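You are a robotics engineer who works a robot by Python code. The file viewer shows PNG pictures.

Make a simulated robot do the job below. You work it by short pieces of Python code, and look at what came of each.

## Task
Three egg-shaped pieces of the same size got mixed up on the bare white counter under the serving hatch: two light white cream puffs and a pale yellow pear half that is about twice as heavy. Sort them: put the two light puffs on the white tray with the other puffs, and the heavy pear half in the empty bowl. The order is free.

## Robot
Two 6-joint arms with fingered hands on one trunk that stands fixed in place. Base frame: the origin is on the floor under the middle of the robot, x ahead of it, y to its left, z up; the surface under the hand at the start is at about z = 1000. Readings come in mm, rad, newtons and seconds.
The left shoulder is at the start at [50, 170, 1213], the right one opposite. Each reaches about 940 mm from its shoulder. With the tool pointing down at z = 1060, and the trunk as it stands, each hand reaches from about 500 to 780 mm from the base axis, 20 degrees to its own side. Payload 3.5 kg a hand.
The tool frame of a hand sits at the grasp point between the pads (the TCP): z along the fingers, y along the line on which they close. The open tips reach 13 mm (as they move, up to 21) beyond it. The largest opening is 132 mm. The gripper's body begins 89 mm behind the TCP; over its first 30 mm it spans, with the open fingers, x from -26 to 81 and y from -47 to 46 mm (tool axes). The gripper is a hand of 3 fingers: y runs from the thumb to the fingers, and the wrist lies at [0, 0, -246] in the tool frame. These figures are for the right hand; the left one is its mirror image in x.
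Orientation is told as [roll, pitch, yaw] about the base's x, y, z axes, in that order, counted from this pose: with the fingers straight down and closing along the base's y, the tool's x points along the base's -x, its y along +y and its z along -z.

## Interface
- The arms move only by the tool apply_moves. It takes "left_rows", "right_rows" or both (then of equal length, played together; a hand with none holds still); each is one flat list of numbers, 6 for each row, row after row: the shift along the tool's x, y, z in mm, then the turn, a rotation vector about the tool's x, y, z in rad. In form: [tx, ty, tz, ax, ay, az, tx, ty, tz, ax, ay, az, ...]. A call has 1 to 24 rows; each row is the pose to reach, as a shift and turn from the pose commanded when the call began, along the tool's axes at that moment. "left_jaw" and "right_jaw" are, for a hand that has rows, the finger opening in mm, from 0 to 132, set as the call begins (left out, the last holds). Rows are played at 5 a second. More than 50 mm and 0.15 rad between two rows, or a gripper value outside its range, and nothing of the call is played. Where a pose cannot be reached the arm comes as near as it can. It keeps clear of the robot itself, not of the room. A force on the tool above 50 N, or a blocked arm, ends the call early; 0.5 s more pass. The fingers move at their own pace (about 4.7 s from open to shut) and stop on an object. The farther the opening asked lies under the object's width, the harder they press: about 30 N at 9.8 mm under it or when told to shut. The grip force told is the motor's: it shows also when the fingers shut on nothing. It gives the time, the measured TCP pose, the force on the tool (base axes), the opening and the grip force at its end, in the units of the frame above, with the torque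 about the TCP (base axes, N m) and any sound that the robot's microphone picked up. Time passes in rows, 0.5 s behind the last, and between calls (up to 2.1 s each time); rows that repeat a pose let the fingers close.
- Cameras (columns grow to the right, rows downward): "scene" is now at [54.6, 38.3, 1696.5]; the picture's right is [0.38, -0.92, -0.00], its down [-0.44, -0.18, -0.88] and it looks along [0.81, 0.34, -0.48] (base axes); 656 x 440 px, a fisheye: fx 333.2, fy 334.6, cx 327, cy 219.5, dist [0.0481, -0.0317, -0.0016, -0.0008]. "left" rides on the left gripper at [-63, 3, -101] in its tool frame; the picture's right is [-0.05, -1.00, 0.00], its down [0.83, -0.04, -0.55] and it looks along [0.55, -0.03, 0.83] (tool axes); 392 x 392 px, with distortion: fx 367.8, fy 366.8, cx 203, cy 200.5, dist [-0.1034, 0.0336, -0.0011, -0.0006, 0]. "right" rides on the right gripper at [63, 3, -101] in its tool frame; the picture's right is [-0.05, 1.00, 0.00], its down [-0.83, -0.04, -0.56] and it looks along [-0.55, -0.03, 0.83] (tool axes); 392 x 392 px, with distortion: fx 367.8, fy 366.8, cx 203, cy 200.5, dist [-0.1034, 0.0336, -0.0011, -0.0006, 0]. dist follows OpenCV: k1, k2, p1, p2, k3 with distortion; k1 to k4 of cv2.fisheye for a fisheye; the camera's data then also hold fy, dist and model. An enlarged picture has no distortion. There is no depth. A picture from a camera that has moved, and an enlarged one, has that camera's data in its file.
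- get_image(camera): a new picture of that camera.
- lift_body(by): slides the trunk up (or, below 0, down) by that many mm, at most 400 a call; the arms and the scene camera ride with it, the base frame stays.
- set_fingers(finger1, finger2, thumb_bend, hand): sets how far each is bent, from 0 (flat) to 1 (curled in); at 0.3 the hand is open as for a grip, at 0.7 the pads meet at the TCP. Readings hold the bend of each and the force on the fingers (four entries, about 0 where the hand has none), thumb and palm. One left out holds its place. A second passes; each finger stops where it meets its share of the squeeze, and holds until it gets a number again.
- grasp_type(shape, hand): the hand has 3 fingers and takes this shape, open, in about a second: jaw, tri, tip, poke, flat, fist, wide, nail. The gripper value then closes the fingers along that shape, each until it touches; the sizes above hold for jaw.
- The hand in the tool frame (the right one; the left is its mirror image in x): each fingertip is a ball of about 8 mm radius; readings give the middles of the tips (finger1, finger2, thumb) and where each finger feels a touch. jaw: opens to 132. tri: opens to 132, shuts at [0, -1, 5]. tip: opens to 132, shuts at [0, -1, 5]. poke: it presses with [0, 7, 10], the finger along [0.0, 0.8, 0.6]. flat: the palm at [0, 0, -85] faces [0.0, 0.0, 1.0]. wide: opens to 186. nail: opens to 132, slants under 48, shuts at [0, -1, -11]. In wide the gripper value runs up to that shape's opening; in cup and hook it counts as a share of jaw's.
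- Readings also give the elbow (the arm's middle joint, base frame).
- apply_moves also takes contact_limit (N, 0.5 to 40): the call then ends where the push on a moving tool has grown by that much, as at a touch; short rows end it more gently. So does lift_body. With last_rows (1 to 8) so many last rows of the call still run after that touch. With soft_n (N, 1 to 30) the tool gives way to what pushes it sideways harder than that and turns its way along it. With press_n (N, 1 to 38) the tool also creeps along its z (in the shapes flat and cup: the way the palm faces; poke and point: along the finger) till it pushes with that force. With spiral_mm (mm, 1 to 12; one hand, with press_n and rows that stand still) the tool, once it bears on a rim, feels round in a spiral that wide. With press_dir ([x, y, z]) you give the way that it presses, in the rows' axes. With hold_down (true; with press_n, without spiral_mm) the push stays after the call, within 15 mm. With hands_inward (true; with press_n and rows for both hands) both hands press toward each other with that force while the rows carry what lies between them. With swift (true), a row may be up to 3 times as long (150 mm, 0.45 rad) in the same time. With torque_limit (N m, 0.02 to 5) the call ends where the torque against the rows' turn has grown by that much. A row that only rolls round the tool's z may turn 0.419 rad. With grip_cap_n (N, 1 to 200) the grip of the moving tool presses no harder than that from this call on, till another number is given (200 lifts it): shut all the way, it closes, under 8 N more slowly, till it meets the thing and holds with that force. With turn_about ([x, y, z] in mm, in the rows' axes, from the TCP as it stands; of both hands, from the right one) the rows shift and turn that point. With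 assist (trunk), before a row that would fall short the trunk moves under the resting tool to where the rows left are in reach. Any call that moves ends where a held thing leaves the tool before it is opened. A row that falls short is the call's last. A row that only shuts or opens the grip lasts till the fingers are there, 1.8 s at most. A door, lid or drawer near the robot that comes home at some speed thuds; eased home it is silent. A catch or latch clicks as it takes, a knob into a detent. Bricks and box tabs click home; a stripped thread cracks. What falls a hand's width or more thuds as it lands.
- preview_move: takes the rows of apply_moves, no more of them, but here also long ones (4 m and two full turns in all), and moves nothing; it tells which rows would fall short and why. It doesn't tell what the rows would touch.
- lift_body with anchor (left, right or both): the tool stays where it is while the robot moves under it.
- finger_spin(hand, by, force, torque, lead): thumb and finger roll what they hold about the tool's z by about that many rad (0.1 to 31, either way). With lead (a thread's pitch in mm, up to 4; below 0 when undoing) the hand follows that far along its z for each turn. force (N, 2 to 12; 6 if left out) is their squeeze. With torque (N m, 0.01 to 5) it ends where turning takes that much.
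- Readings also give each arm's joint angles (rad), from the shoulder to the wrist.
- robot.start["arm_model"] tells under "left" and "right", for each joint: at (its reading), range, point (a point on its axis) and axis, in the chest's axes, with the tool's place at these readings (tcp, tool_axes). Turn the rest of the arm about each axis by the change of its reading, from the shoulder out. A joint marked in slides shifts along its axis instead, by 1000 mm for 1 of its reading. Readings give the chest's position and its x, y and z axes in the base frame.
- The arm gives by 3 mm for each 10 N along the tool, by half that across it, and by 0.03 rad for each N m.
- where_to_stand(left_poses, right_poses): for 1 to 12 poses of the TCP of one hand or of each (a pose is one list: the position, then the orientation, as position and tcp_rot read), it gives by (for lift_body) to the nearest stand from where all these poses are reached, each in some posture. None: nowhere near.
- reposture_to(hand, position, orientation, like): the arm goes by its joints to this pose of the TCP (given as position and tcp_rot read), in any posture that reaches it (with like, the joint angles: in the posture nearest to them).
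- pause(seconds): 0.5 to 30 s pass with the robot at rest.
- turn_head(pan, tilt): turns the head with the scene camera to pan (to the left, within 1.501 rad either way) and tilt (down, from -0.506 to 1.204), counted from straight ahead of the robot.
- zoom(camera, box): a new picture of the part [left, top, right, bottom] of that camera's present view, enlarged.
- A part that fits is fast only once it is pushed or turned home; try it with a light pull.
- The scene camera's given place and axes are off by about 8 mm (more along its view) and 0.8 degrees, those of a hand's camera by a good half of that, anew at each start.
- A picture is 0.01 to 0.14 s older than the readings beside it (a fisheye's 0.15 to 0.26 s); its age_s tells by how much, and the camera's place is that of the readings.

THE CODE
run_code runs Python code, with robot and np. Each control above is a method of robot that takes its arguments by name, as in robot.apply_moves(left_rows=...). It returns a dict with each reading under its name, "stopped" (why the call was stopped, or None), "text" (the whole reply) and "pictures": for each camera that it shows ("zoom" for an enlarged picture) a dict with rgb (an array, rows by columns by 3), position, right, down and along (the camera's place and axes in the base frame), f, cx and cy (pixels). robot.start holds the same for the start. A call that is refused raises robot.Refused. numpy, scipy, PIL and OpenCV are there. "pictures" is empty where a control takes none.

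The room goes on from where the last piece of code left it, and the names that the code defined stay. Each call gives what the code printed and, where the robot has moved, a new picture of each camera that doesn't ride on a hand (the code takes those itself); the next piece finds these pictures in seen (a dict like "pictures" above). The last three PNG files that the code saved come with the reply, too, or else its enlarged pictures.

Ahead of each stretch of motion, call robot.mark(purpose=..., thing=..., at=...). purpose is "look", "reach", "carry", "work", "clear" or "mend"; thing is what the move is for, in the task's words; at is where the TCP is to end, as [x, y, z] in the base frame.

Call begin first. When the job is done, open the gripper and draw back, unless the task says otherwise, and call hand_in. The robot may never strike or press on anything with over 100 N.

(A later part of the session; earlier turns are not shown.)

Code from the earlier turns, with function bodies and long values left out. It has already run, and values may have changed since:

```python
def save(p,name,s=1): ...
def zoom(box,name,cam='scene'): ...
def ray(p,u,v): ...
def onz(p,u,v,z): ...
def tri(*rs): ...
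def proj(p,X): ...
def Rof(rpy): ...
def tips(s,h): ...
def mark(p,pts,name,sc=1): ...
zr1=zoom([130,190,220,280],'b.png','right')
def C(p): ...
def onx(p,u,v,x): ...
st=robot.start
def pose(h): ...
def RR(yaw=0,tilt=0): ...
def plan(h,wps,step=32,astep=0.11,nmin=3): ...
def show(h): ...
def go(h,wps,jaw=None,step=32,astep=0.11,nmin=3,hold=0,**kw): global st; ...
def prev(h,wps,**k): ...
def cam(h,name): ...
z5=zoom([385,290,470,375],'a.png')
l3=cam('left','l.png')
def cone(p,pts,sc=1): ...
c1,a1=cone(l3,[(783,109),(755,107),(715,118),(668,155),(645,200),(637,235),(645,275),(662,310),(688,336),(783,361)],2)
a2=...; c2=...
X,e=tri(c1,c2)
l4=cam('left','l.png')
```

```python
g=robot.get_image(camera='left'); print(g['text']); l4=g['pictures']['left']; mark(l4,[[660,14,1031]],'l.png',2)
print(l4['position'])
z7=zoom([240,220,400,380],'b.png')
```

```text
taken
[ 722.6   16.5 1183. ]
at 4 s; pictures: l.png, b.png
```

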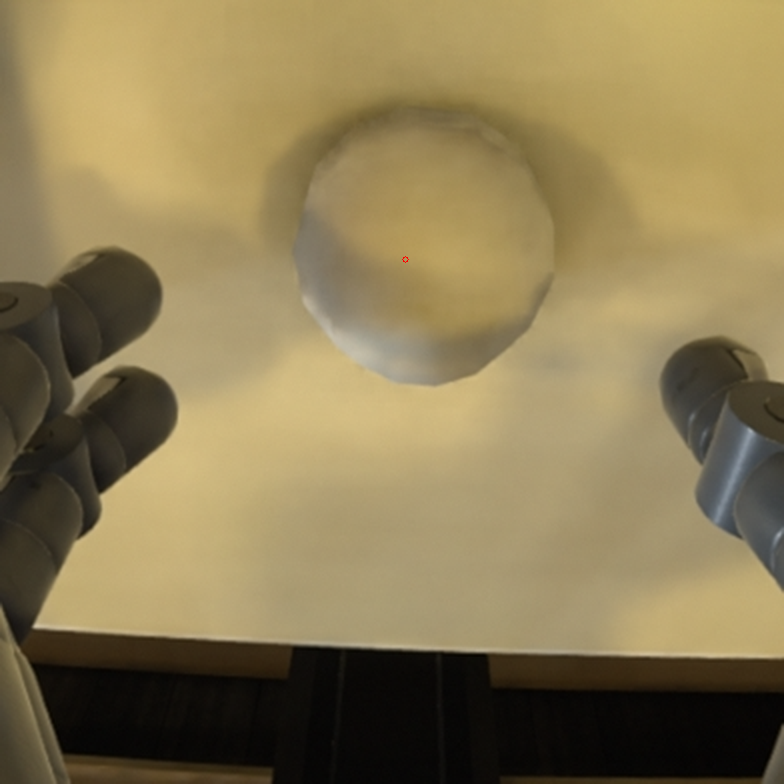

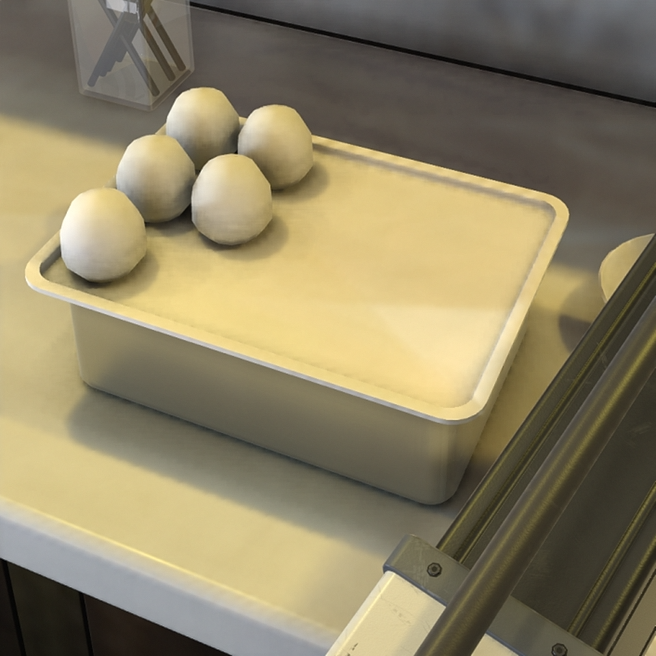

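```python
c3,a3=cone(l4,[(294,250),(310,180),(355,126),(420,106),(480,116),(525,160),(552,222),(553,275),(525,335),(470,377),(425,385),(360,365),(305,305)],2)
X,e=tri(c3,c2,c1);print(X,e,np.linalg.norm(X-c3[0])*np.sin(a3), c3[0]+c3[1]*(1031-c3[0][2])/c3[1][2])
print('tray corners',[onz(C(z7),u,v,1112) for u,v in [(26,272),(445,422),(485,405),(569,215),(545,195)]])
go('left',[([662,12,1060],RR()),([662,12,1031],RR())],step=22)
l5=cam('left','a.png')
def grip(h,jaw,cap=None,n=1):
    global st
    a={h+'_rows':[0.]*6*n,h+'_jaw':jaw}
    if cap: a['grip_cap_n']=cap
    st=robot.apply_moves(**a); show(h); return st
F0=st['left_wrist_force']
if max(np.abs(st['left_finger forces']))<0.6:
    grip('left',0,6)
    print(st['text'])
l6=cam('left','l.png')
```

```text
[ 660.7   12.1 1027.9] [2.3, 1.1, 2.4] 29.605793785877413 [ 662.5   10.  1031. ]
tray corners [array([ 590. ,  516.4, 1112. ]), array([ 574.3,  200.4, 1112. ]), array([ 596.5,  182.2, 1112. ]), array([ 798. ,  180.9, 1112. ]), array([ 814.8,  203.8, 1112. ])]
t 5.5 stopped None
  position [660.5, 10.8, 1032.7]
  tcp_rot [-0.008, 0.002, -0.001]
  wrist_force [0.3, -0.9, -0.2]
  moment [0.01, 0.04, 0.02]
  gripper_width 86.0
  finger_force 0.1
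  finger forces [0.0, 0.0, 0.0, 0.1, 0.1, 0.0]
  fingertips [[-12.1, 48.8, 6.4], [11.8, 49.7, 6.0], [0.4, -51.8, 3.9]]
  joint angles [-0.251, 1.676, 0.0, 0.213, 0.007, -1.674, 1.822]
  chest [2.1, 0.5, 1213.5]
t 7.8 stopped None
  position [660.6, 10.8, 1032.8]
  tcp_rot [-0.008, 0.001, -0.001]
  wrist_force [0.0, 0.1, 0.4]
  moment [0.02, -0.01, 0.01]
  gripper_width 52.3
  finger_force 6.2
  finger forces [2.5, 2.4, 0.1, 0.0, 5.3, 0.1]
  fingertips [[-11.4, 32.5, 4.8], [12.8, 31.6, 5.9], [-0.2, -36.8, 4.0]]
  joint angles [-0.251, 1.676, 0.0, 0.213, 0.007, -1.674, 1.822]
  chest [2.1, 0.5, 1213.5]
clock: 7.8
left_position: [660.6, 10.8, 1032.8]
left_tcp_rot: [-0.008, 0.001, -0.001]
left_wrist_force: [0.0, 0.1, 0.4]
left_mean force: [0.01, -0.07, -0.03]
left_moment: [0.02, -0.01, 0.01]
left_gripper_width: 52.3
left_finger_force: 6.2
left_shape: jaw
left_bend: [0.55, 0.55, 0.53]
left_finger forces: [2.5, 2.4, 0.1, 0.0, 5.3, 0.1]
left_fingertips: [[-11.4, 32.5, 4.8], [12.8, 31.6, 5.9], [-0.2, -36.8, 4.0]]
left_touch: [[-10.3, 26.0, 5.8], [8.0, 27.1, 6.2], [-0.3, -30.0, 4.3]]
left_joint angles: [-0.251, 1.676, 0.0, 0.213, 0.007, -1.674, 1.822]
left_elbow: [562.1, 38.1, 1271.0]
right_position: [641.7, -194.2, 1244.4]
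right_tcp_rot: [0.0, 0.001, -0.001]
right_wrist_force: [0.9, -0.8, 0.0]
right_mean force: [-0.03, 0.05, 0.04]
right_moment: [0.03, 0.0, -0.03]
right_gripper_width: 131.9
right_finger_force: 0.0
right_shape: jaw
right_bend: [0.3, 0.3, 0.3]
right_finger forces: [0.0, 0.0, 0.0, 0.0, 0.0, 0.0]
right_fingertips: [[12.1, 74.3, 4.9], [-11.4, 74.4, 4.8], [-0.6, -75.5, 4.2]]
right_joint angles: [0.04, 2.011, 0.0, 0.234, -0.002, -2.011, -1.611]
right_elbow: [552.0, -191.3, 1449.7]
left joints allow a turn about the tool's z of: [4.712, -1.047]
trunk travel left (down, up): [-698.0, 12.0]
chest position: [2.1, 0.5, 1213.5]
chest axes: [[1.0, 0.0, -0.0012], [0.0, 1.0, 0.0002], [0.0012, -0.0002, 1.0]]
head pan, tilt: [0.393, 0.499]
at 8 s; pictures: scene, a.png, l.png
```

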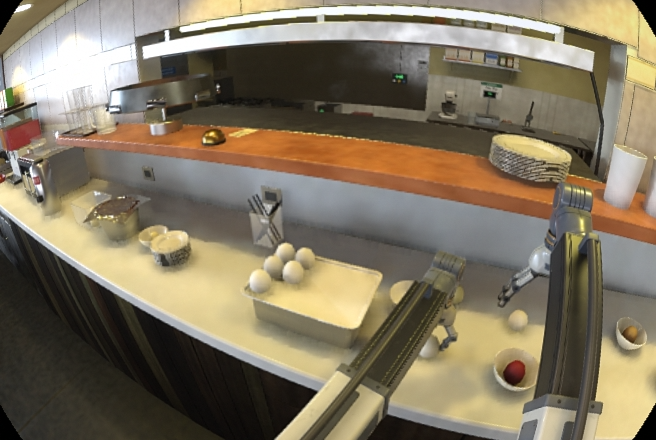

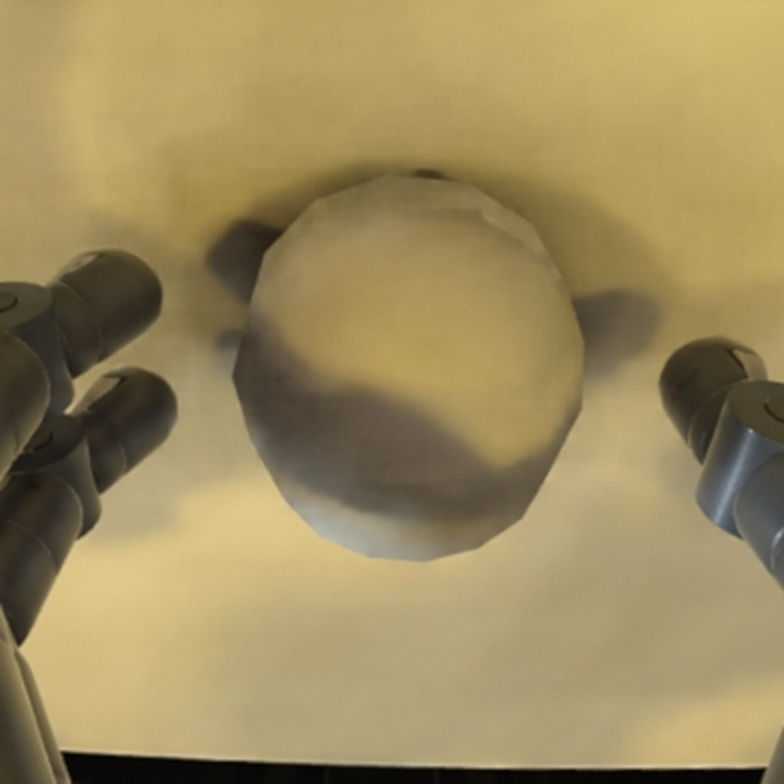

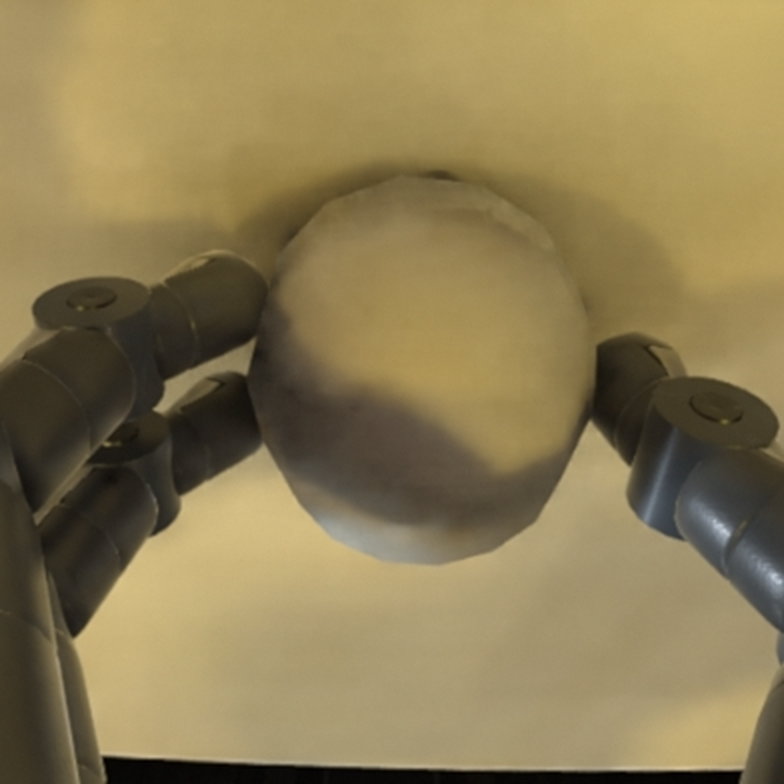

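```python
robot.mark(purpose='carry',thing='cream puff',at=[645,335,1135])
w=[([660,14,1085],RR()),([657,70,1160],RR(3)),([652,180,1182],RR(9)),([646,300,1178],RR(14)),([645,335,1153],RR(15))]
prev('left',w,step=34)
go('left',w,step=34,hold=3)
print(st.get('left_mean force'))
l7=cam('left','l.png')
```

```text
[[ 660.5   11.3 1053.4]
 [ 660.    14.  1085.2]
 [ 659.2   25.8 1116.4]
 [ 658.1   48.5 1144.8]
 [ 656.8   73.7 1161.6]
 [ 655.5  102.9 1171.1]
 [ 654.   136.6 1178.3]
 [ 652.4  171.  1181.8]
 [ 650.8  204.1 1181.9]
 [ 648.9  238.  1181.2]
 [ 647.2  271.2 1179.9]
 [ 645.9  301.8 1177.8]
 [ 645.3  323.5 1164.2]
 [ 645.   335.  1153. ]]
every row is in reach
left fingertips at the last pose, as now bent (base frame): [[648.0, 369.0, 1147.0], [625.0, 363.0, 1147.0], [654.0, 300.0, 1148.0]]
t 11.4 stopped None
  position [645.9, 336.3, 1154.3]
  tcp_rot [0.008, -0.001, 0.26]
  wrist_force [0.0, 0.2, -0.9]
  moment [0.02, 0.03, 0.01]
  gripper_width 52.2
  finger_force 6.3
  finger forces [2.5, 2.4, 0.0, 0.0, 5.2, 0.1]
  fingertips [[-11.4, 32.5, 4.8], [12.8, 31.6, 5.9], [-0.2, -36.8, 4.0]]
  joint angles [0.269, 1.868, 0.0, 0.223, -0.009, -1.864, 1.559]
  chest [2.1, 1.0, 1213.5]
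[0.26, -0.07, -0.23]
at 11 s; pictures: scene, l.png
```

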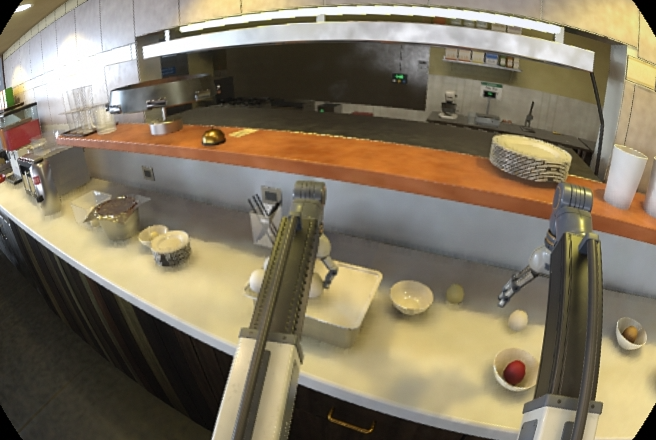

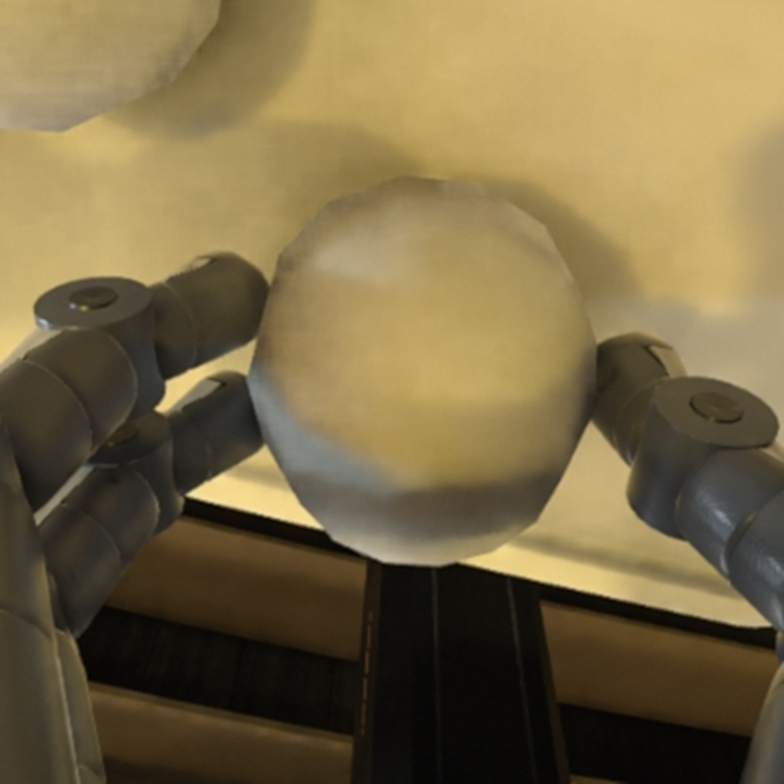

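```python
def lower(h,dz,n,lim=2.0,dxy=(0,0)):
    global st
    p,R=pose(h)
    rows=np.array([np.r_[(np.array([dxy[0],dxy[1],-dz])*(i+1)/n)@R,0,0,0] for i in range(n)])
    st=robot.apply_moves(**{h+'_rows':[float(x) for x in rows.ravel()]},contact_limit=lim); show(h)
lower('left',26,9,1.8)
l8=cam('left','l.png')
z8=zoom([280,245,360,325],'b.png')
```

```text
t 13.5 stopped stopped in row 8 (left hand): the force on the tool changed by as much as was asked; the commanded pose now lies on the row's line, as far along as the tool got
  position [643.9, 335.7, 1136.4]
  tcp_rot [0.006, -0.001, 0.26]
  wrist_force [-0.3, 0.0, 0.4]
  moment [0.0, -0.01, 0.04]
  gripper_width 52.0
  finger_force 6.1
  finger forces [3.0, 2.9, 0.0, 0.0, 5.8, 0.0]
  fingertips [[-11.4, 32.5, 4.8], [12.8, 31.6, 5.9], [-0.2, -36.8, 4.0]]
  joint angles [0.269, 1.841, 0.0, 0.218, -0.007, -1.836, 1.56]
  chest [2.0, 1.0, 1213.5]
at 14 s; pictures: scene, l.png, b.png
```

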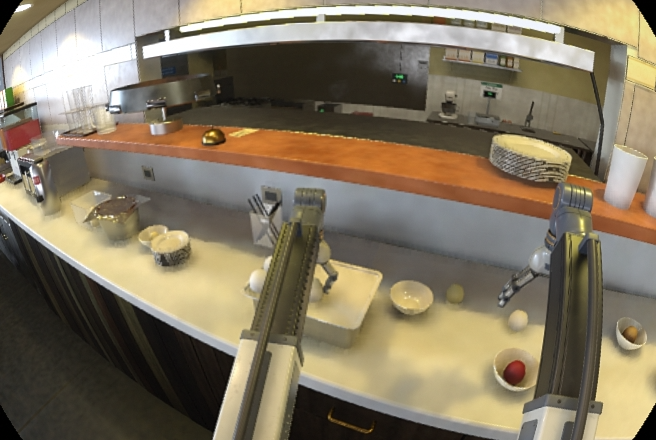

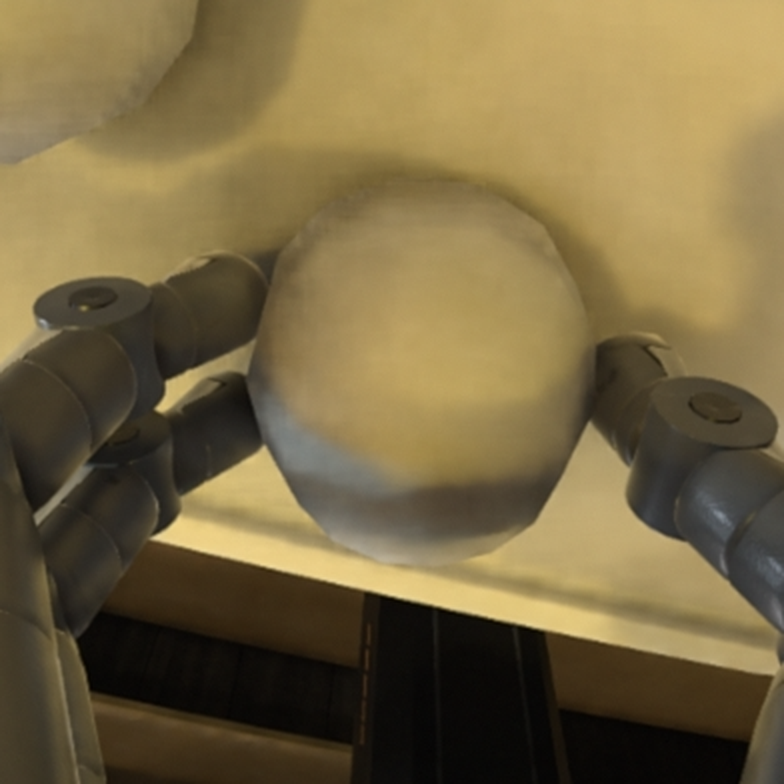

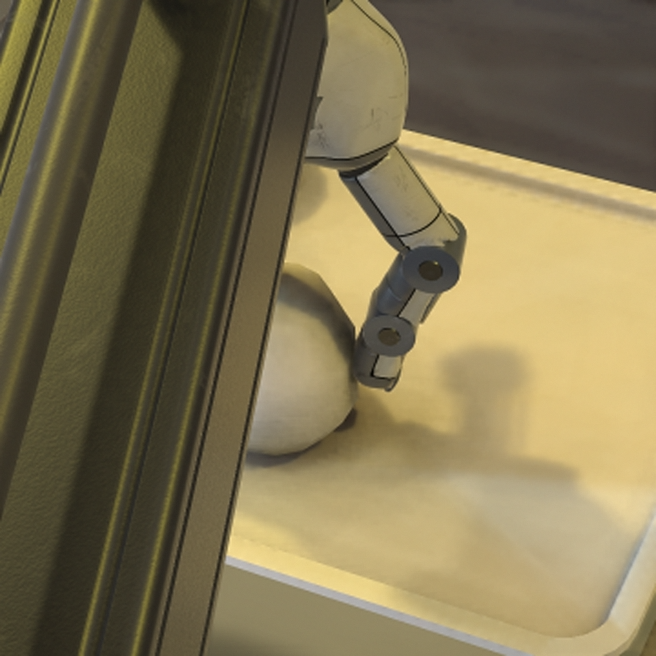

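```python
robot.mark(purpose='clear',thing='cream puff',at=[500,480,1213])
grip('left',76)
w=[([644,335.5,1170],RR(15)),([642,337,1205],RR(15)),([595,385,1218],RR(22)),([500,480,1213],RR(34))]
prev('left',w,step=32)
go('left',w,step=32)
z9=zoom([240,220,400,380],'b.png')
z10=zoom([380,250,560,400],'a.png')
r2=cam('right','r.png')
```

```text
t 14.7 stopped None
  position [643.9, 335.7, 1136.3]
  tcp_rot [0.008, -0.001, 0.26]
  wrist_force [0.4, 0.0, -0.3]
  moment [-0.01, -0.01, -0.03]
  gripper_width 75.6
  finger_force 0.0
  finger forces [0.0, 0.1, 0.0, 0.0, 0.0, 0.0]
  fingertips [[-11.5, 45.5, 5.8], [12.4, 46.0, 6.2], [-0.6, -47.1, 3.6]]
  joint angles [0.267, 1.84, 0.0, 0.218, -0.009, -1.836, 1.56]
  chest [2.1, 1.0, 1213.5]
[[ 644.   335.5 1154.7]
 [ 643.5  335.8 1187.9]
 [ 639.   339.9 1208.6]
 [ 617.2  362.2 1215.8]
 [ 592.2  387.8 1218. ]
 [ 570.8  409.4 1217.9]
 [ 549.2  431.1 1217.4]
 [ 527.5  452.8 1216.2]
 [ 509.9  470.2 1214.4]
 [ 500.   480.  1213. ]]
every row is in reach
left fingertips at the last pose, as now bent (base frame): [[485.0, 523.0, 1205.0], [465.0, 511.0, 1204.0], [527.0, 440.0, 1207.0]]
t 17.9 stopped None
  position [500.9, 477.6, 1209.7]
  tcp_rot [-0.002, -0.002, 0.594]
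  wrist_force [0.1, 0.8, 0.1]
  moment [0.0, 0.04, 0.01]
  gripper_width 75.6
  finger_force 0.1
  finger forces [0.0, 0.0, 0.0, 0.0, 0.0, 0.0]
  fingertips [[-11.2, 46.9, 5.2], [12.0, 45.6, 4.8], [-0.6, -47.1, 3.6]]
  joint angles [0.602, 1.993, 0.0, 0.178, 0.003, -1.99, 1.564]
  chest [1.9, 1.2, 1213.5]
at 18 s; pictures: scene, b.png, a.png, r.png
```

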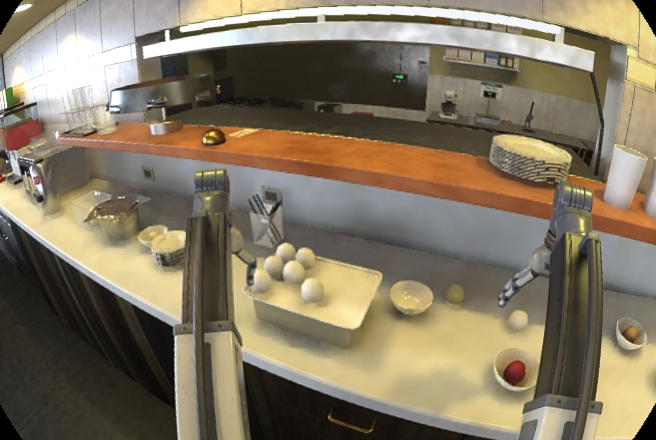

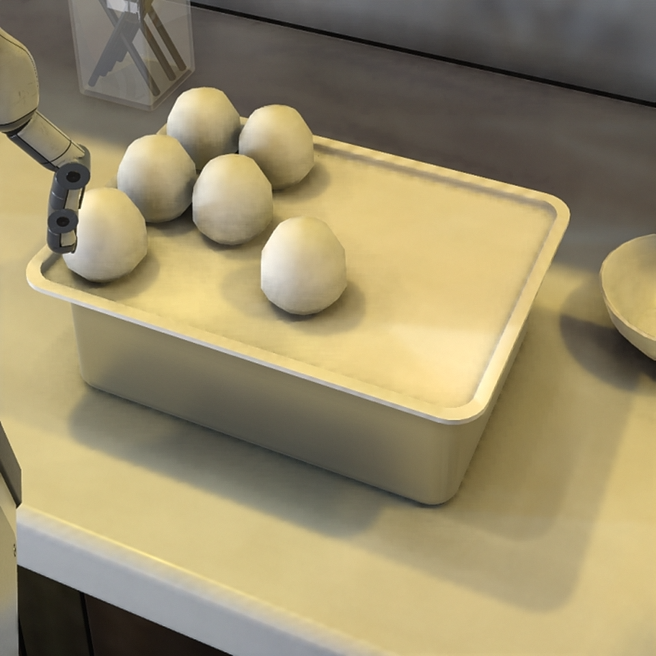

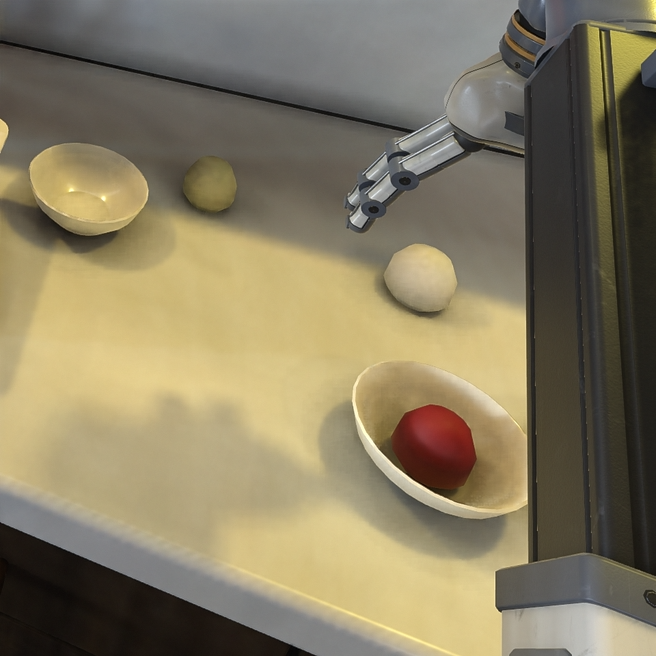

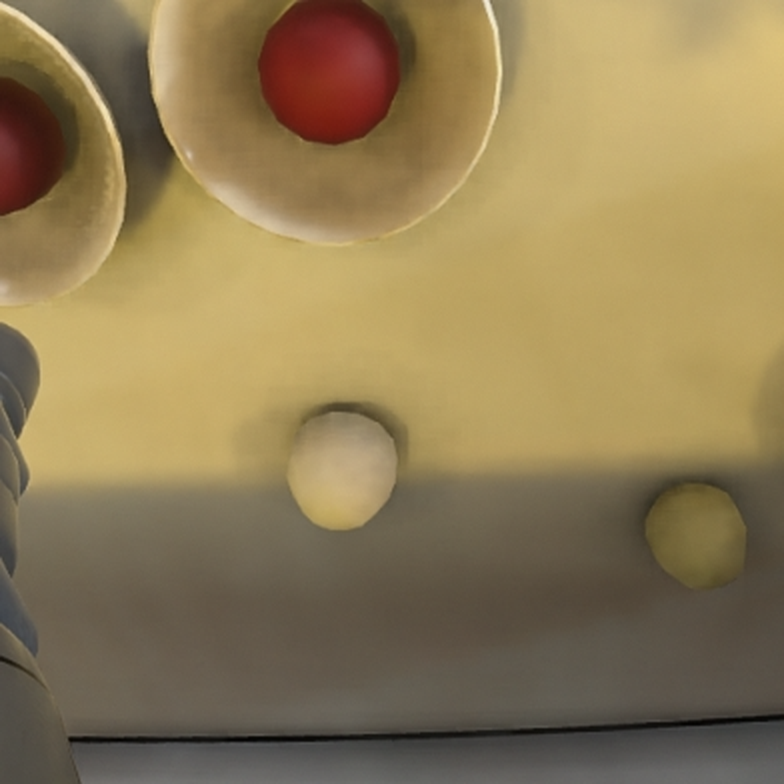

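```python
def circ(p,pts,z,sc=1):
    P=np.array([onz(p,u/sc,v/sc,z) for u,v in pts])
    c=np.linalg.lstsq(np.c_[2*P[:,:2],np.ones(len(P))],(P[:,:2]**2).sum(1),rcond=None)[0]
    rr=np.sqrt(c[2]+c[0]**2+c[1]**2)
    return c[:2],round(rr,1),round(np.std(np.linalg.norm(P[:,:2]-c[:2],axis=1)),2)
for z in (1040,1050,1060,1070):
    print(z,circ(C(z10),[(352,400),(365,370),(400,361),(450,371),(500,403),(520,512),(480,519),(420,503),(375,460)],z),circ(r2,[(149,50),(165,135),(225,208),(330,243),(420,218),(480,150),(501,60)],z,2))
zb2=zoom([383,270,439,326],'a.png')
print('placed A',onz(C(z9),303,266,1135))
w=[([740,-222,1170],RR(-4,18)),([800,-237,1090],RR(-5,28))]
prev('right',w,step=32)
prev('right',w+[([829,-240,1031],RR(-5,28))],step=40)
prev('right',[([690,255,1165],RR(33,28))],step=45)
```

```text
1040 (array([ 638.2, -229.2]), np.float64(69.8), np.float64(2.78)) (array([ 628.4, -226.2]), np.float64(68.9), np.float64(0.43))
1050 (array([ 629.3, -225.2]), np.float64(68.7), np.float64(2.73)) (array([ 626.8, -225.1]), np.float64(66.7), np.float64(0.41))
1060 (array([ 620.4, -221.1]), np.float64(67.6), np.float64(2.69)) (array([ 625.1, -223.9]), np.float64(64.4), np.float64(0.4))
1070 (array([ 611.5, -217. ]), np.float64(66.6), np.float64(2.65)) (array([ 623.5, -222.7]), np.float64(62.1), np.float64(0.39))
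placed A [ 645.7  328.4 1135. ]
[[ 656.6 -198.1 1236.1]
 [ 680.6 -205.2 1220.4]
 [ 703.3 -211.8 1203.3]
 [ 724.6 -217.8 1184.9]
 [ 744.5 -223.2 1165.4]
 [ 763.  -228.  1144.1]
 [ 780.3 -232.4 1121. ]
 [ 793.2 -235.4 1101.4]
 [ 800.  -237.  1090. ]]
every row is in reach
right fingertips at the last pose, as now bent (base frame): [[798.0, -163.0, 1081.0], [819.0, -165.0, 1092.0], [795.0, -312.0, 1087.0]]
[[ 660.8 -199.3 1233.5]
 [ 691.3 -208.4 1212.7]
 [ 719.5 -216.4 1189.6]
 [ 745.2 -223.4 1164.6]
 [ 769.  -230.  1136.3]
 [ 790.4 -235.3 1105.5]
 [ 809.2 -238.2 1073.6]
 [ 822.3 -239.7 1046.7]
 [ 829.  -240.  1031. ]]
every row is in reach
right fingertips at the last pose, as now bent (base frame): [[827.0, -166.0, 1022.0], [848.0, -167.0, 1033.0], [824.0, -315.0, 1028.0]]
[[ 644.2 -168.7 1240.3]
 [ 648.7 -127.4 1232.9]
 [ 653.1  -86.  1225.6]
 [ 657.6  -44.7 1218.3]
 [ 662.1   -3.4 1210.9]
 [ 666.5   38.  1203.6]
 [ 671.    79.3 1196.2]
 [ 675.5  120.7 1188.9]
 [ 679.9  162.  1181.5]
 [ 684.4  203.3 1174.2]
 [ 688.   236.4 1168.3]
 [ 690.   255.  1165. ]]
every row is in reach
right fingertips at the last pose, as now bent (base frame): [[641.0, 312.0, 1156.0], [659.0, 324.0, 1167.0], [731.0, 193.0, 1163.0]]
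at 18 s; pictures: scene, a.png
```

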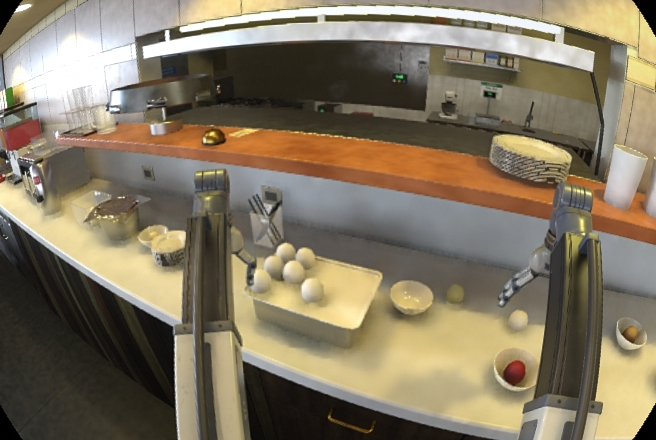

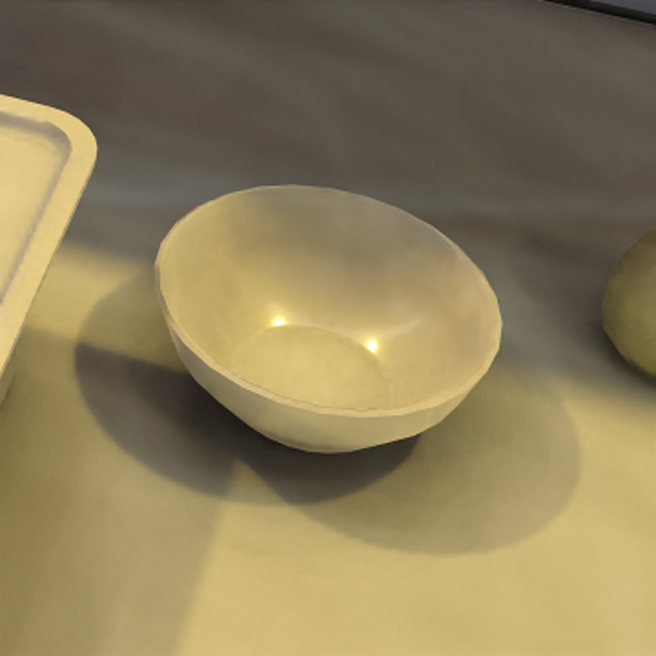

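```python
robot.mark(purpose='reach',thing='cream puff',at=[828,-240,1032])
go('right',w,jaw=88,step=30)
r3=cam('right','r.png'); mark(r3,np.r_[[[829,-240,1031]],tips(st,'right')],'r.png',2)
```

```text
t 20.9 stopped None
  position [796.9, -236.6, 1090.1]
  tcp_rot [-0.003, -0.485, -0.084]
  wrist_force [0.1, 0.5, 0.0]
  moment [-0.02, 0.03, -0.02]
  gripper_width 84.9
  finger_force 0.0
  finger forces [0.1, 0.1, 0.1, 0.0, 0.1, 0.0]
  fingertips [[12.2, 52.1, 5.7], [-12.5, 51.9, 6.6], [0.6, -52.8, 4.4]]
  joint angles [0.089, 1.721, 0.0, 0.222, 0.002, -1.234, -1.576]
  chest [2.0, 1.2, 1213.5]
at 21 s; pictures: scene, r.png
```

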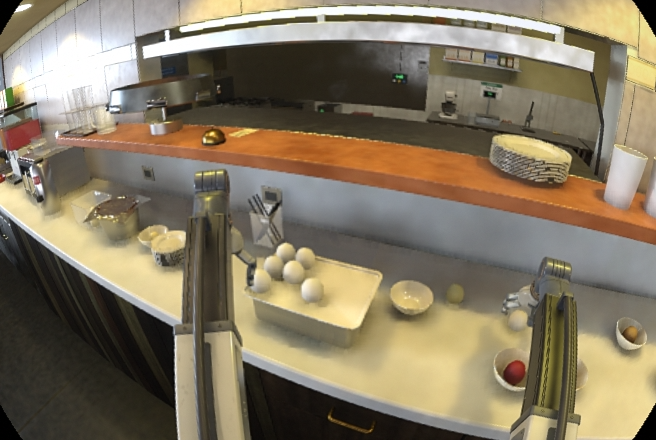

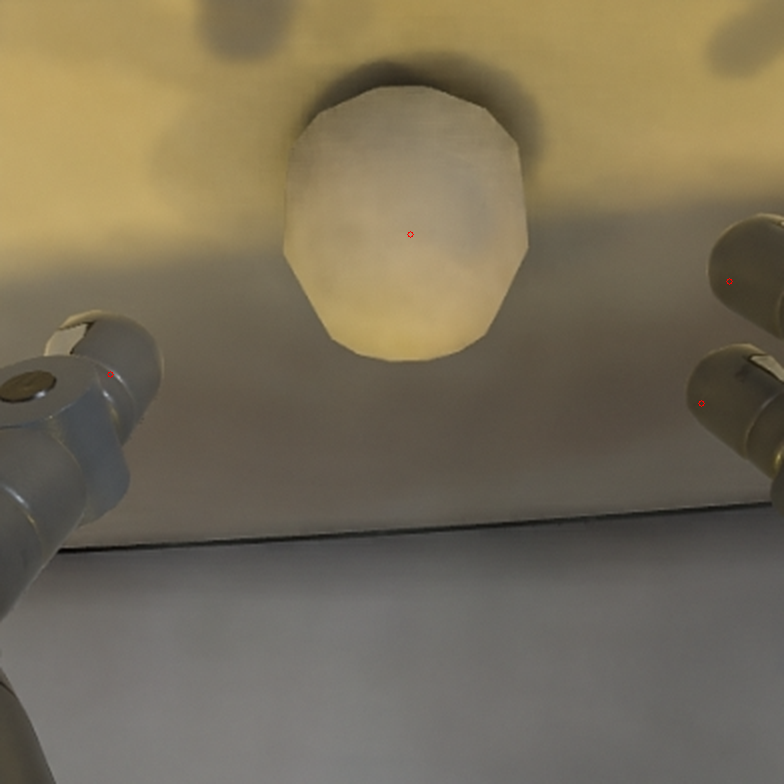

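```python
c4,a4=cone(r3,[(284,247),(290,155),(315,115),(378,87),(425,85),(486,108),(518,148),(528,243),(486,335),(410,362),(332,339)],2)
print(tri(c4,ray(zr1,180,196)),c4[0]+c4[1]*(1031-c4[0][2])/c4[1][2], 31/np.sin(a4)*c4[1]+c4[0])
go('right',[([813,-241.5,1060],RR(-5,28)),([827,-243,1031.5],RR(-5,28))],step=24)
r4=cam('right','r.png')
```

```text
(array([ 850.5, -243.5, 1008.8]), [0.3, 0.3]) [ 825.9 -240.5 1031. ] [ 823.2 -240.2 1033.4]
t 22.2 stopped None
  position [828.4, -242.8, 1032.1]
  tcp_rot [0.004, -0.491, -0.086]
  wrist_force [-0.2, -0.1, 0.3]
  moment [-0.01, 0.01, -0.03]
  gripper_width 84.9
  finger_force 0.1
  finger forces [0.0, 0.1, 0.1, 0.0, 0.0, 0.1]
  fingertips [[12.2, 52.1, 5.7], [-12.5, 51.9, 6.6], [0.6, -52.8, 4.4]]
  joint angles [0.098, 1.627, 0.0, 0.246, 0.009, -1.134, -1.585]
  chest [2.0, 1.2, 1213.5]
at 22 s; pictures: scene, r.png
```

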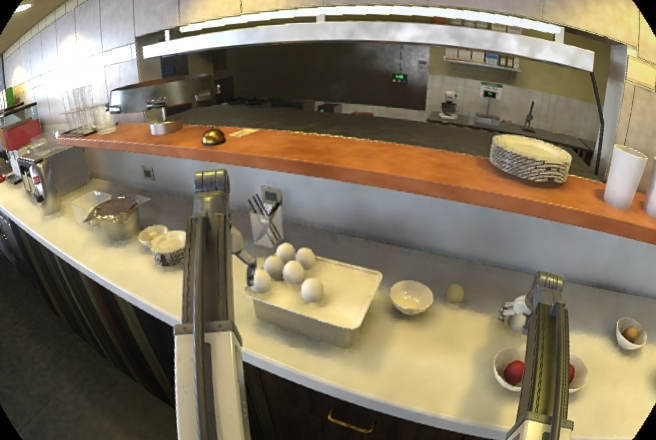

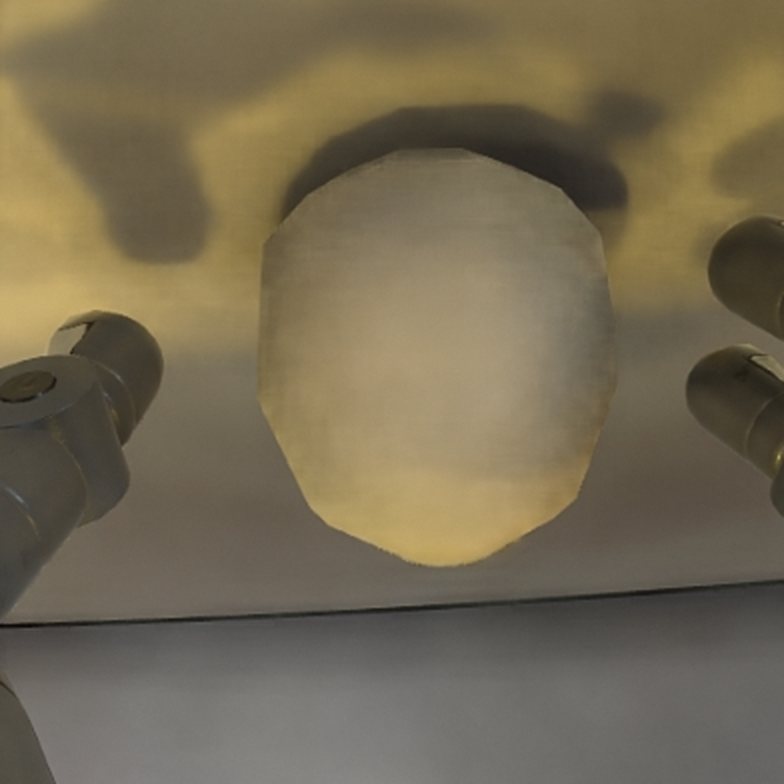

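```python
grip('right',0,6); print(st.get('right_touch'),st.get('right_mean force'))
r5=cam('right','r.png')
w=[([822,-240,1075],RR(-5,28)),([795,-150,1150],RR(2,28)),([750,30,1178],RR(16,28)),([706,200,1176],RR(29,28)),([698,248,1152],RR(32,28))]
prev('right',w,step=38)
```

```text
t 24.5 stopped None
  position [828.6, -242.7, 1031.9]
  tcp_rot [0.002, -0.491, -0.086]
  wrist_force [-0.2, -0.6, 0.3]
  moment [0.0, 0.0, 0.02]
  gripper_width 51.8
  finger_force 5.8
  finger forces [2.2, 2.9, 0.0, 0.0, 5.2, 0.0]
  fingertips [[11.8, 32.7, 4.5], [-11.3, 33.9, 4.7], [0.2, -36.7, 3.8]]
  joint angles [0.098, 1.627, 0.0, 0.246, 0.009, -1.133, -1.585]
  chest [2.0, 1.2, 1213.5]
[[9.1, 26.2, 6.4], [-9.7, 28.2, 4.8], [-1.2, -30.4, 5.1]] [-0.03, 0.22, -0.07]
[[ 825.5 -241.9 1055.2]
 [ 819.2 -236.4 1086.9]
 [ 811.3 -213.3 1114.8]
 [ 802.6 -179.3 1137.6]
 [ 793.9 -145.9 1151.2]
 [ 785.3 -113.4 1159.9]
 [ 776.6  -78.4 1167.2]
 [ 767.7  -42.1 1173. ]
 [ 758.8   -5.4 1176.7]
 [ 749.9   30.6 1178. ]
 [ 740.3   66.3 1177.9]
 [ 730.3  102.4 1177.7]
 [ 720.5  138.4 1177.3]
 [ 711.7  173.6 1176.7]
 [ 704.6  207.7 1174.9]
 [ 700.1  233.7 1161.6]
 [ 698.   248.  1152. ]]
every row is in reach
right fingertips at the last pose, as now bent (base frame): [[676.0, 270.0, 1143.0], [693.0, 283.0, 1154.0], [721.0, 217.0, 1150.0]]
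at 25 s; pictures: scene, r.png
```

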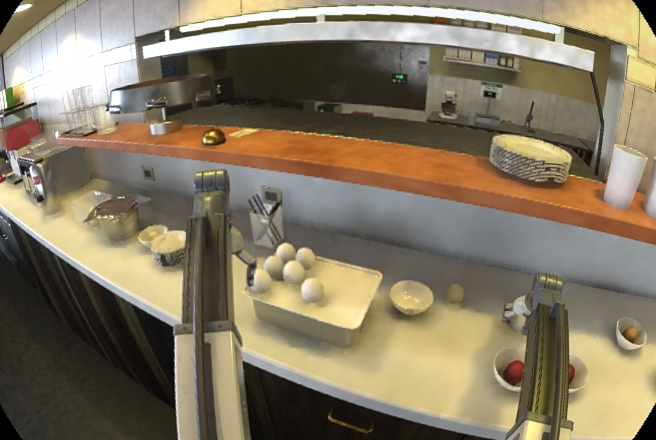

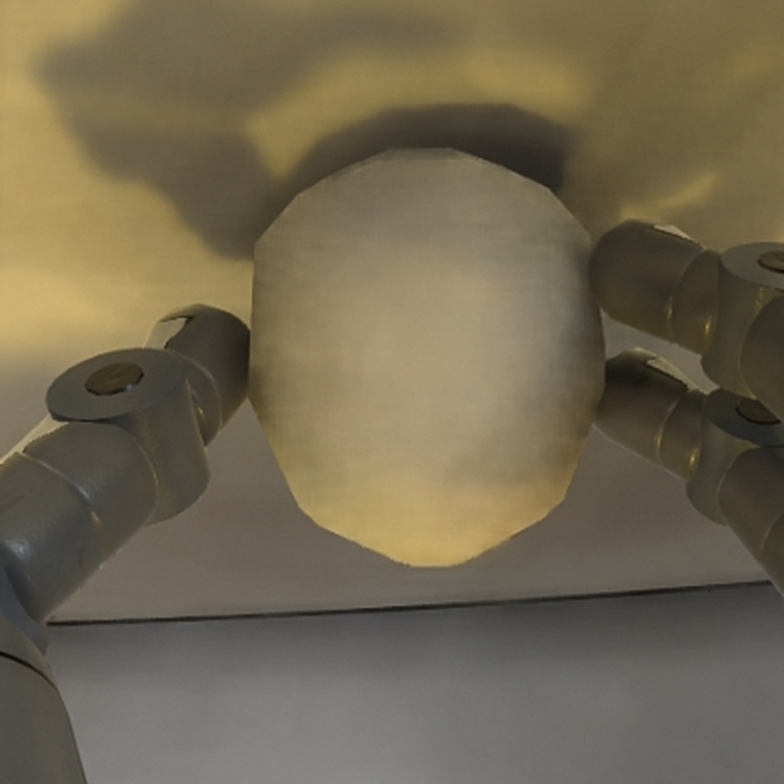

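```python
w=[([822,-240,1075],RR(-5,28)),([798,-150,1150],RR(1,28)),([758,30,1176],RR(13,28)),([720,200,1174],RR(24,28)),([711,248,1150],RR(26,28))]
rows,_=plan('right',w,step=38)
t=robot.preview_move(right_rows=[float(x) for x in rows.ravel()])['text'];print(t)
assert 'every row is in reach' in t
robot.mark(purpose='carry',thing='cream puff',at=[711,248,1135])
go('right',w,step=38,hold=3); print(st.get('right_mean force'))
r6=cam('right','r.png')
z11=zoom([280,235,400,355],'b.png')
```

```text
every row is in reach
right fingertips at the last pose, as now bent (base frame): [[692.0, 273.0, 1141.0], [710.0, 284.0, 1152.0], [731.0, 215.0, 1148.0]]
t 29.0 stopped None
  position [715.6, 247.2, 1152.0]
  tcp_rot [-0.003, -0.488, 0.455]
  wrist_force [0.0, 1.3, 0.1]
  moment [0.0, -0.03, -0.01]
  gripper_width 51.8
  finger_force 6.2
  finger forces [2.3, 2.7, 0.0, 0.0, 5.2, 0.0]
  fingertips [[11.8, 32.7, 4.5], [-11.3, 33.9, 4.7], [0.2, -36.7, 3.8]]
  joint angles [-0.578, 1.803, 0.0, 0.267, -0.061, -1.318, -1.445]
  chest [1.1, 2.8, 1213.1]
[0.3, 0.17, -0.38]
at 29 s; pictures: scene, r.png, b.png
```

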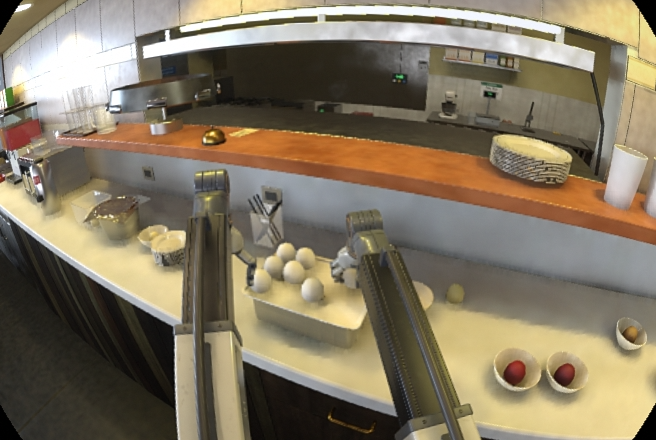

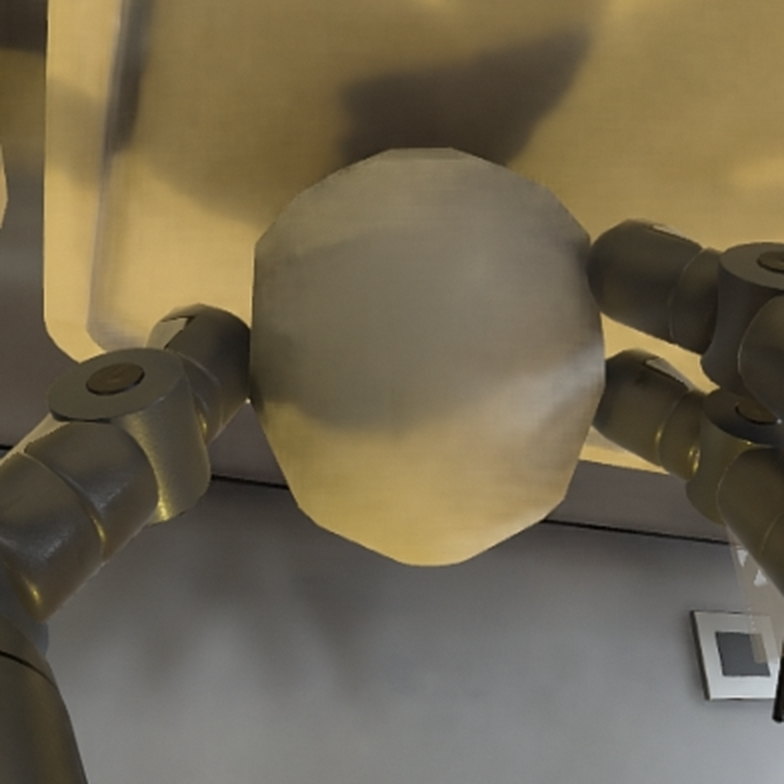

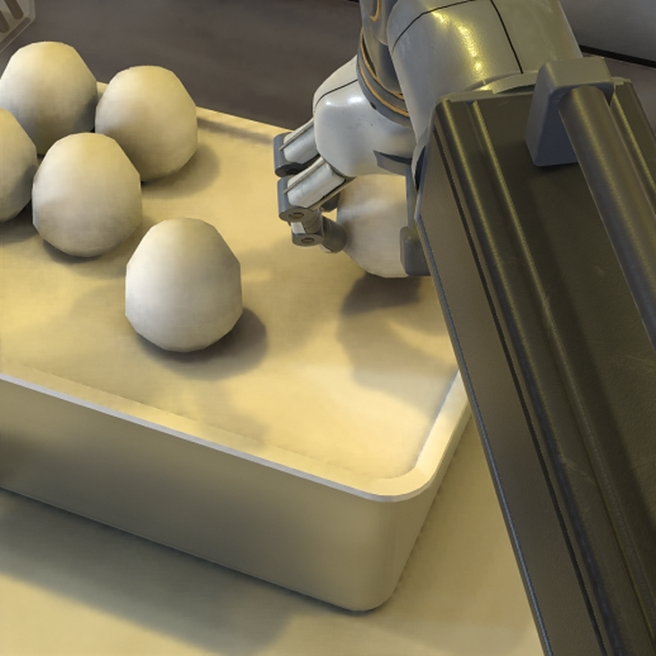

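```python
lower('right',21,8,1.8,dxy=(0,2))
r7=cam('right','r.png')
z12=zoom([280,235,400,355],'b.png')
```

```text
t 31.1 stopped stopped in row 8 (right hand): the force on the tool changed by as much as was asked; the commanded pose now lies on the row's line, as far along as the tool got
  position [712.9, 249.4, 1135.0]
  tcp_rot [-0.003, -0.488, 0.455]
  wrist_force [0.1, 0.2, 1.2]
  moment [-0.04, 0.03, 0.0]
  gripper_width 51.8
  finger_force 5.5
  finger forces [2.5, 3.1, 0.1, 0.1, 5.6, 0.0]
  fingertips [[11.8, 32.7, 4.5], [-12.0, 31.9, 4.2], [0.2, -36.7, 3.8]]
  joint angles [-0.583, 1.778, 0.0, 0.264, -0.063, -1.295, -1.44]
  chest [1.0, 2.7, 1213.0]
at 31 s; pictures: scene, r.png, b.png
```

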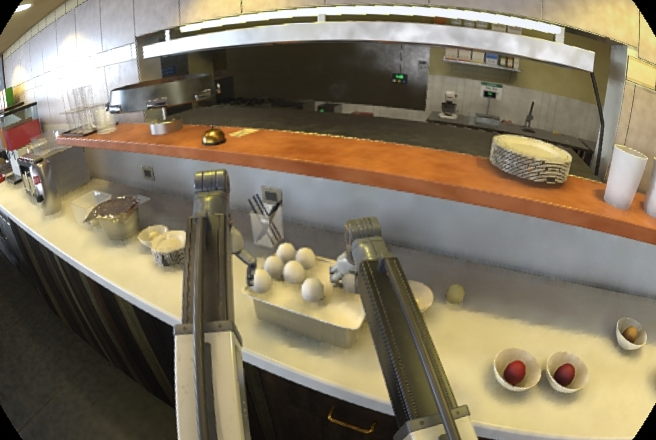

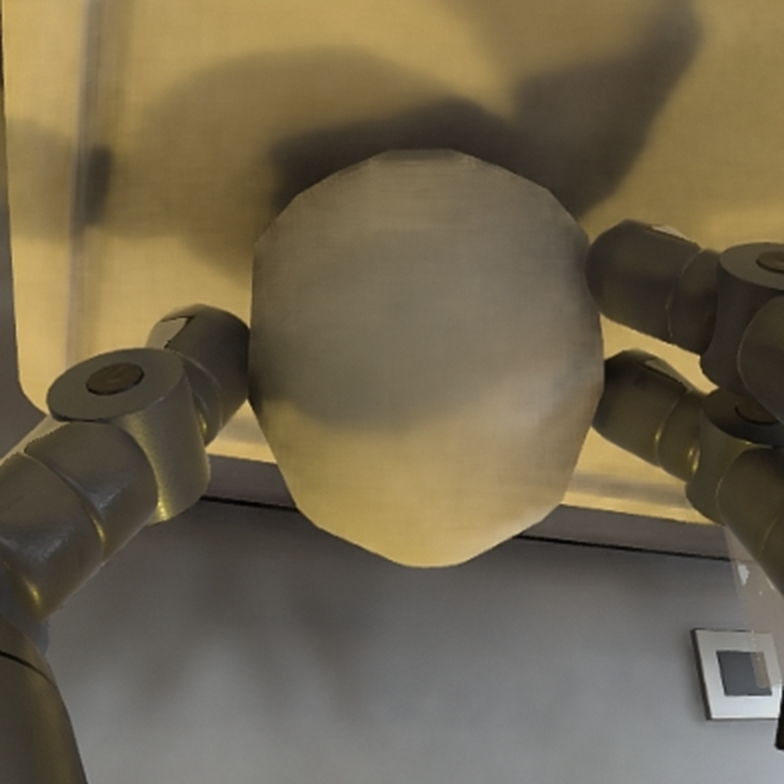

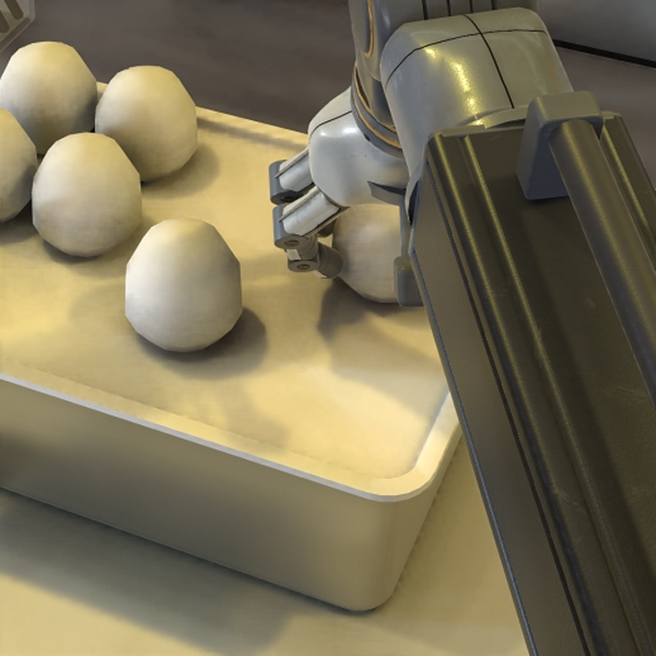

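```python
w=[([700,243,1165],RR(26,28)),([688,234,1195],RR(25,29)),([695,185,1205],RR(22,31)),([720,115,1190],RR(17,33))]
rows,_=plan('right',w,step=30)
t=robot.preview_move(right_rows=[float(x) for x in rows.ravel()])['text'];print(t)
assert 'every row is in reach' in t
robot.mark(purpose='clear',thing='cream puff',at=[720,115,1190])
grip('right',76)
r8=cam('right','a.png')
go('right',w,step=30)
r9=cam('right','r.png')
z13=zoom([240,220,400,380],'b.png')
```

```text
every row is in reach
right fingertips at the last pose, as now bent (base frame): [[704.0, 143.0, 1179.0], [723.0, 150.0, 1193.0], [733.0, 79.0, 1187.0]]
t 32.5 stopped None
  position [713.0, 249.5, 1134.9]
  tcp_rot [0.0, -0.486, 0.454]
  wrist_force [-0.5, -0.3, -0.5]
  moment [-0.01, 0.0, -0.02]
  gripper_width 75.8
  finger_force 0.1
  finger forces [0.0, 0.0, 0.1, 0.1, 0.1, 0.0]
  fingertips [[11.5, 45.6, 4.7], [-12.0, 45.3, 4.8], [0.5, -47.3, 4.5]]
  joint angles [-0.581, 1.778, 0.0, 0.264, -0.063, -1.293, -1.44]
  chest [1.1, 2.8, 1213.1]
t 34.7 stopped None
  position [718.0, 114.4, 1190.0]
  tcp_rot [0.007, -0.584, 0.287]
  wrist_force [-0.7, -0.1, -0.1]
  moment [0.02, -0.03, -0.03]
  gripper_width 76.0
  finger_force 0.1
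  finger forces [0.0, 0.1, 0.0, 0.0, 0.1, 0.1]
  fingertips [[12.0, 46.0, 4.9], [-12.0, 45.3, 4.8], [0.5, -47.3, 4.5]]
  joint angles [-0.424, 1.873, 0.0, 0.199, -0.072, -1.293, -1.436]
  chest [1.0, 2.6, 1213.1]
at 35 s; pictures: scene, a.png, r.png, b.png
```

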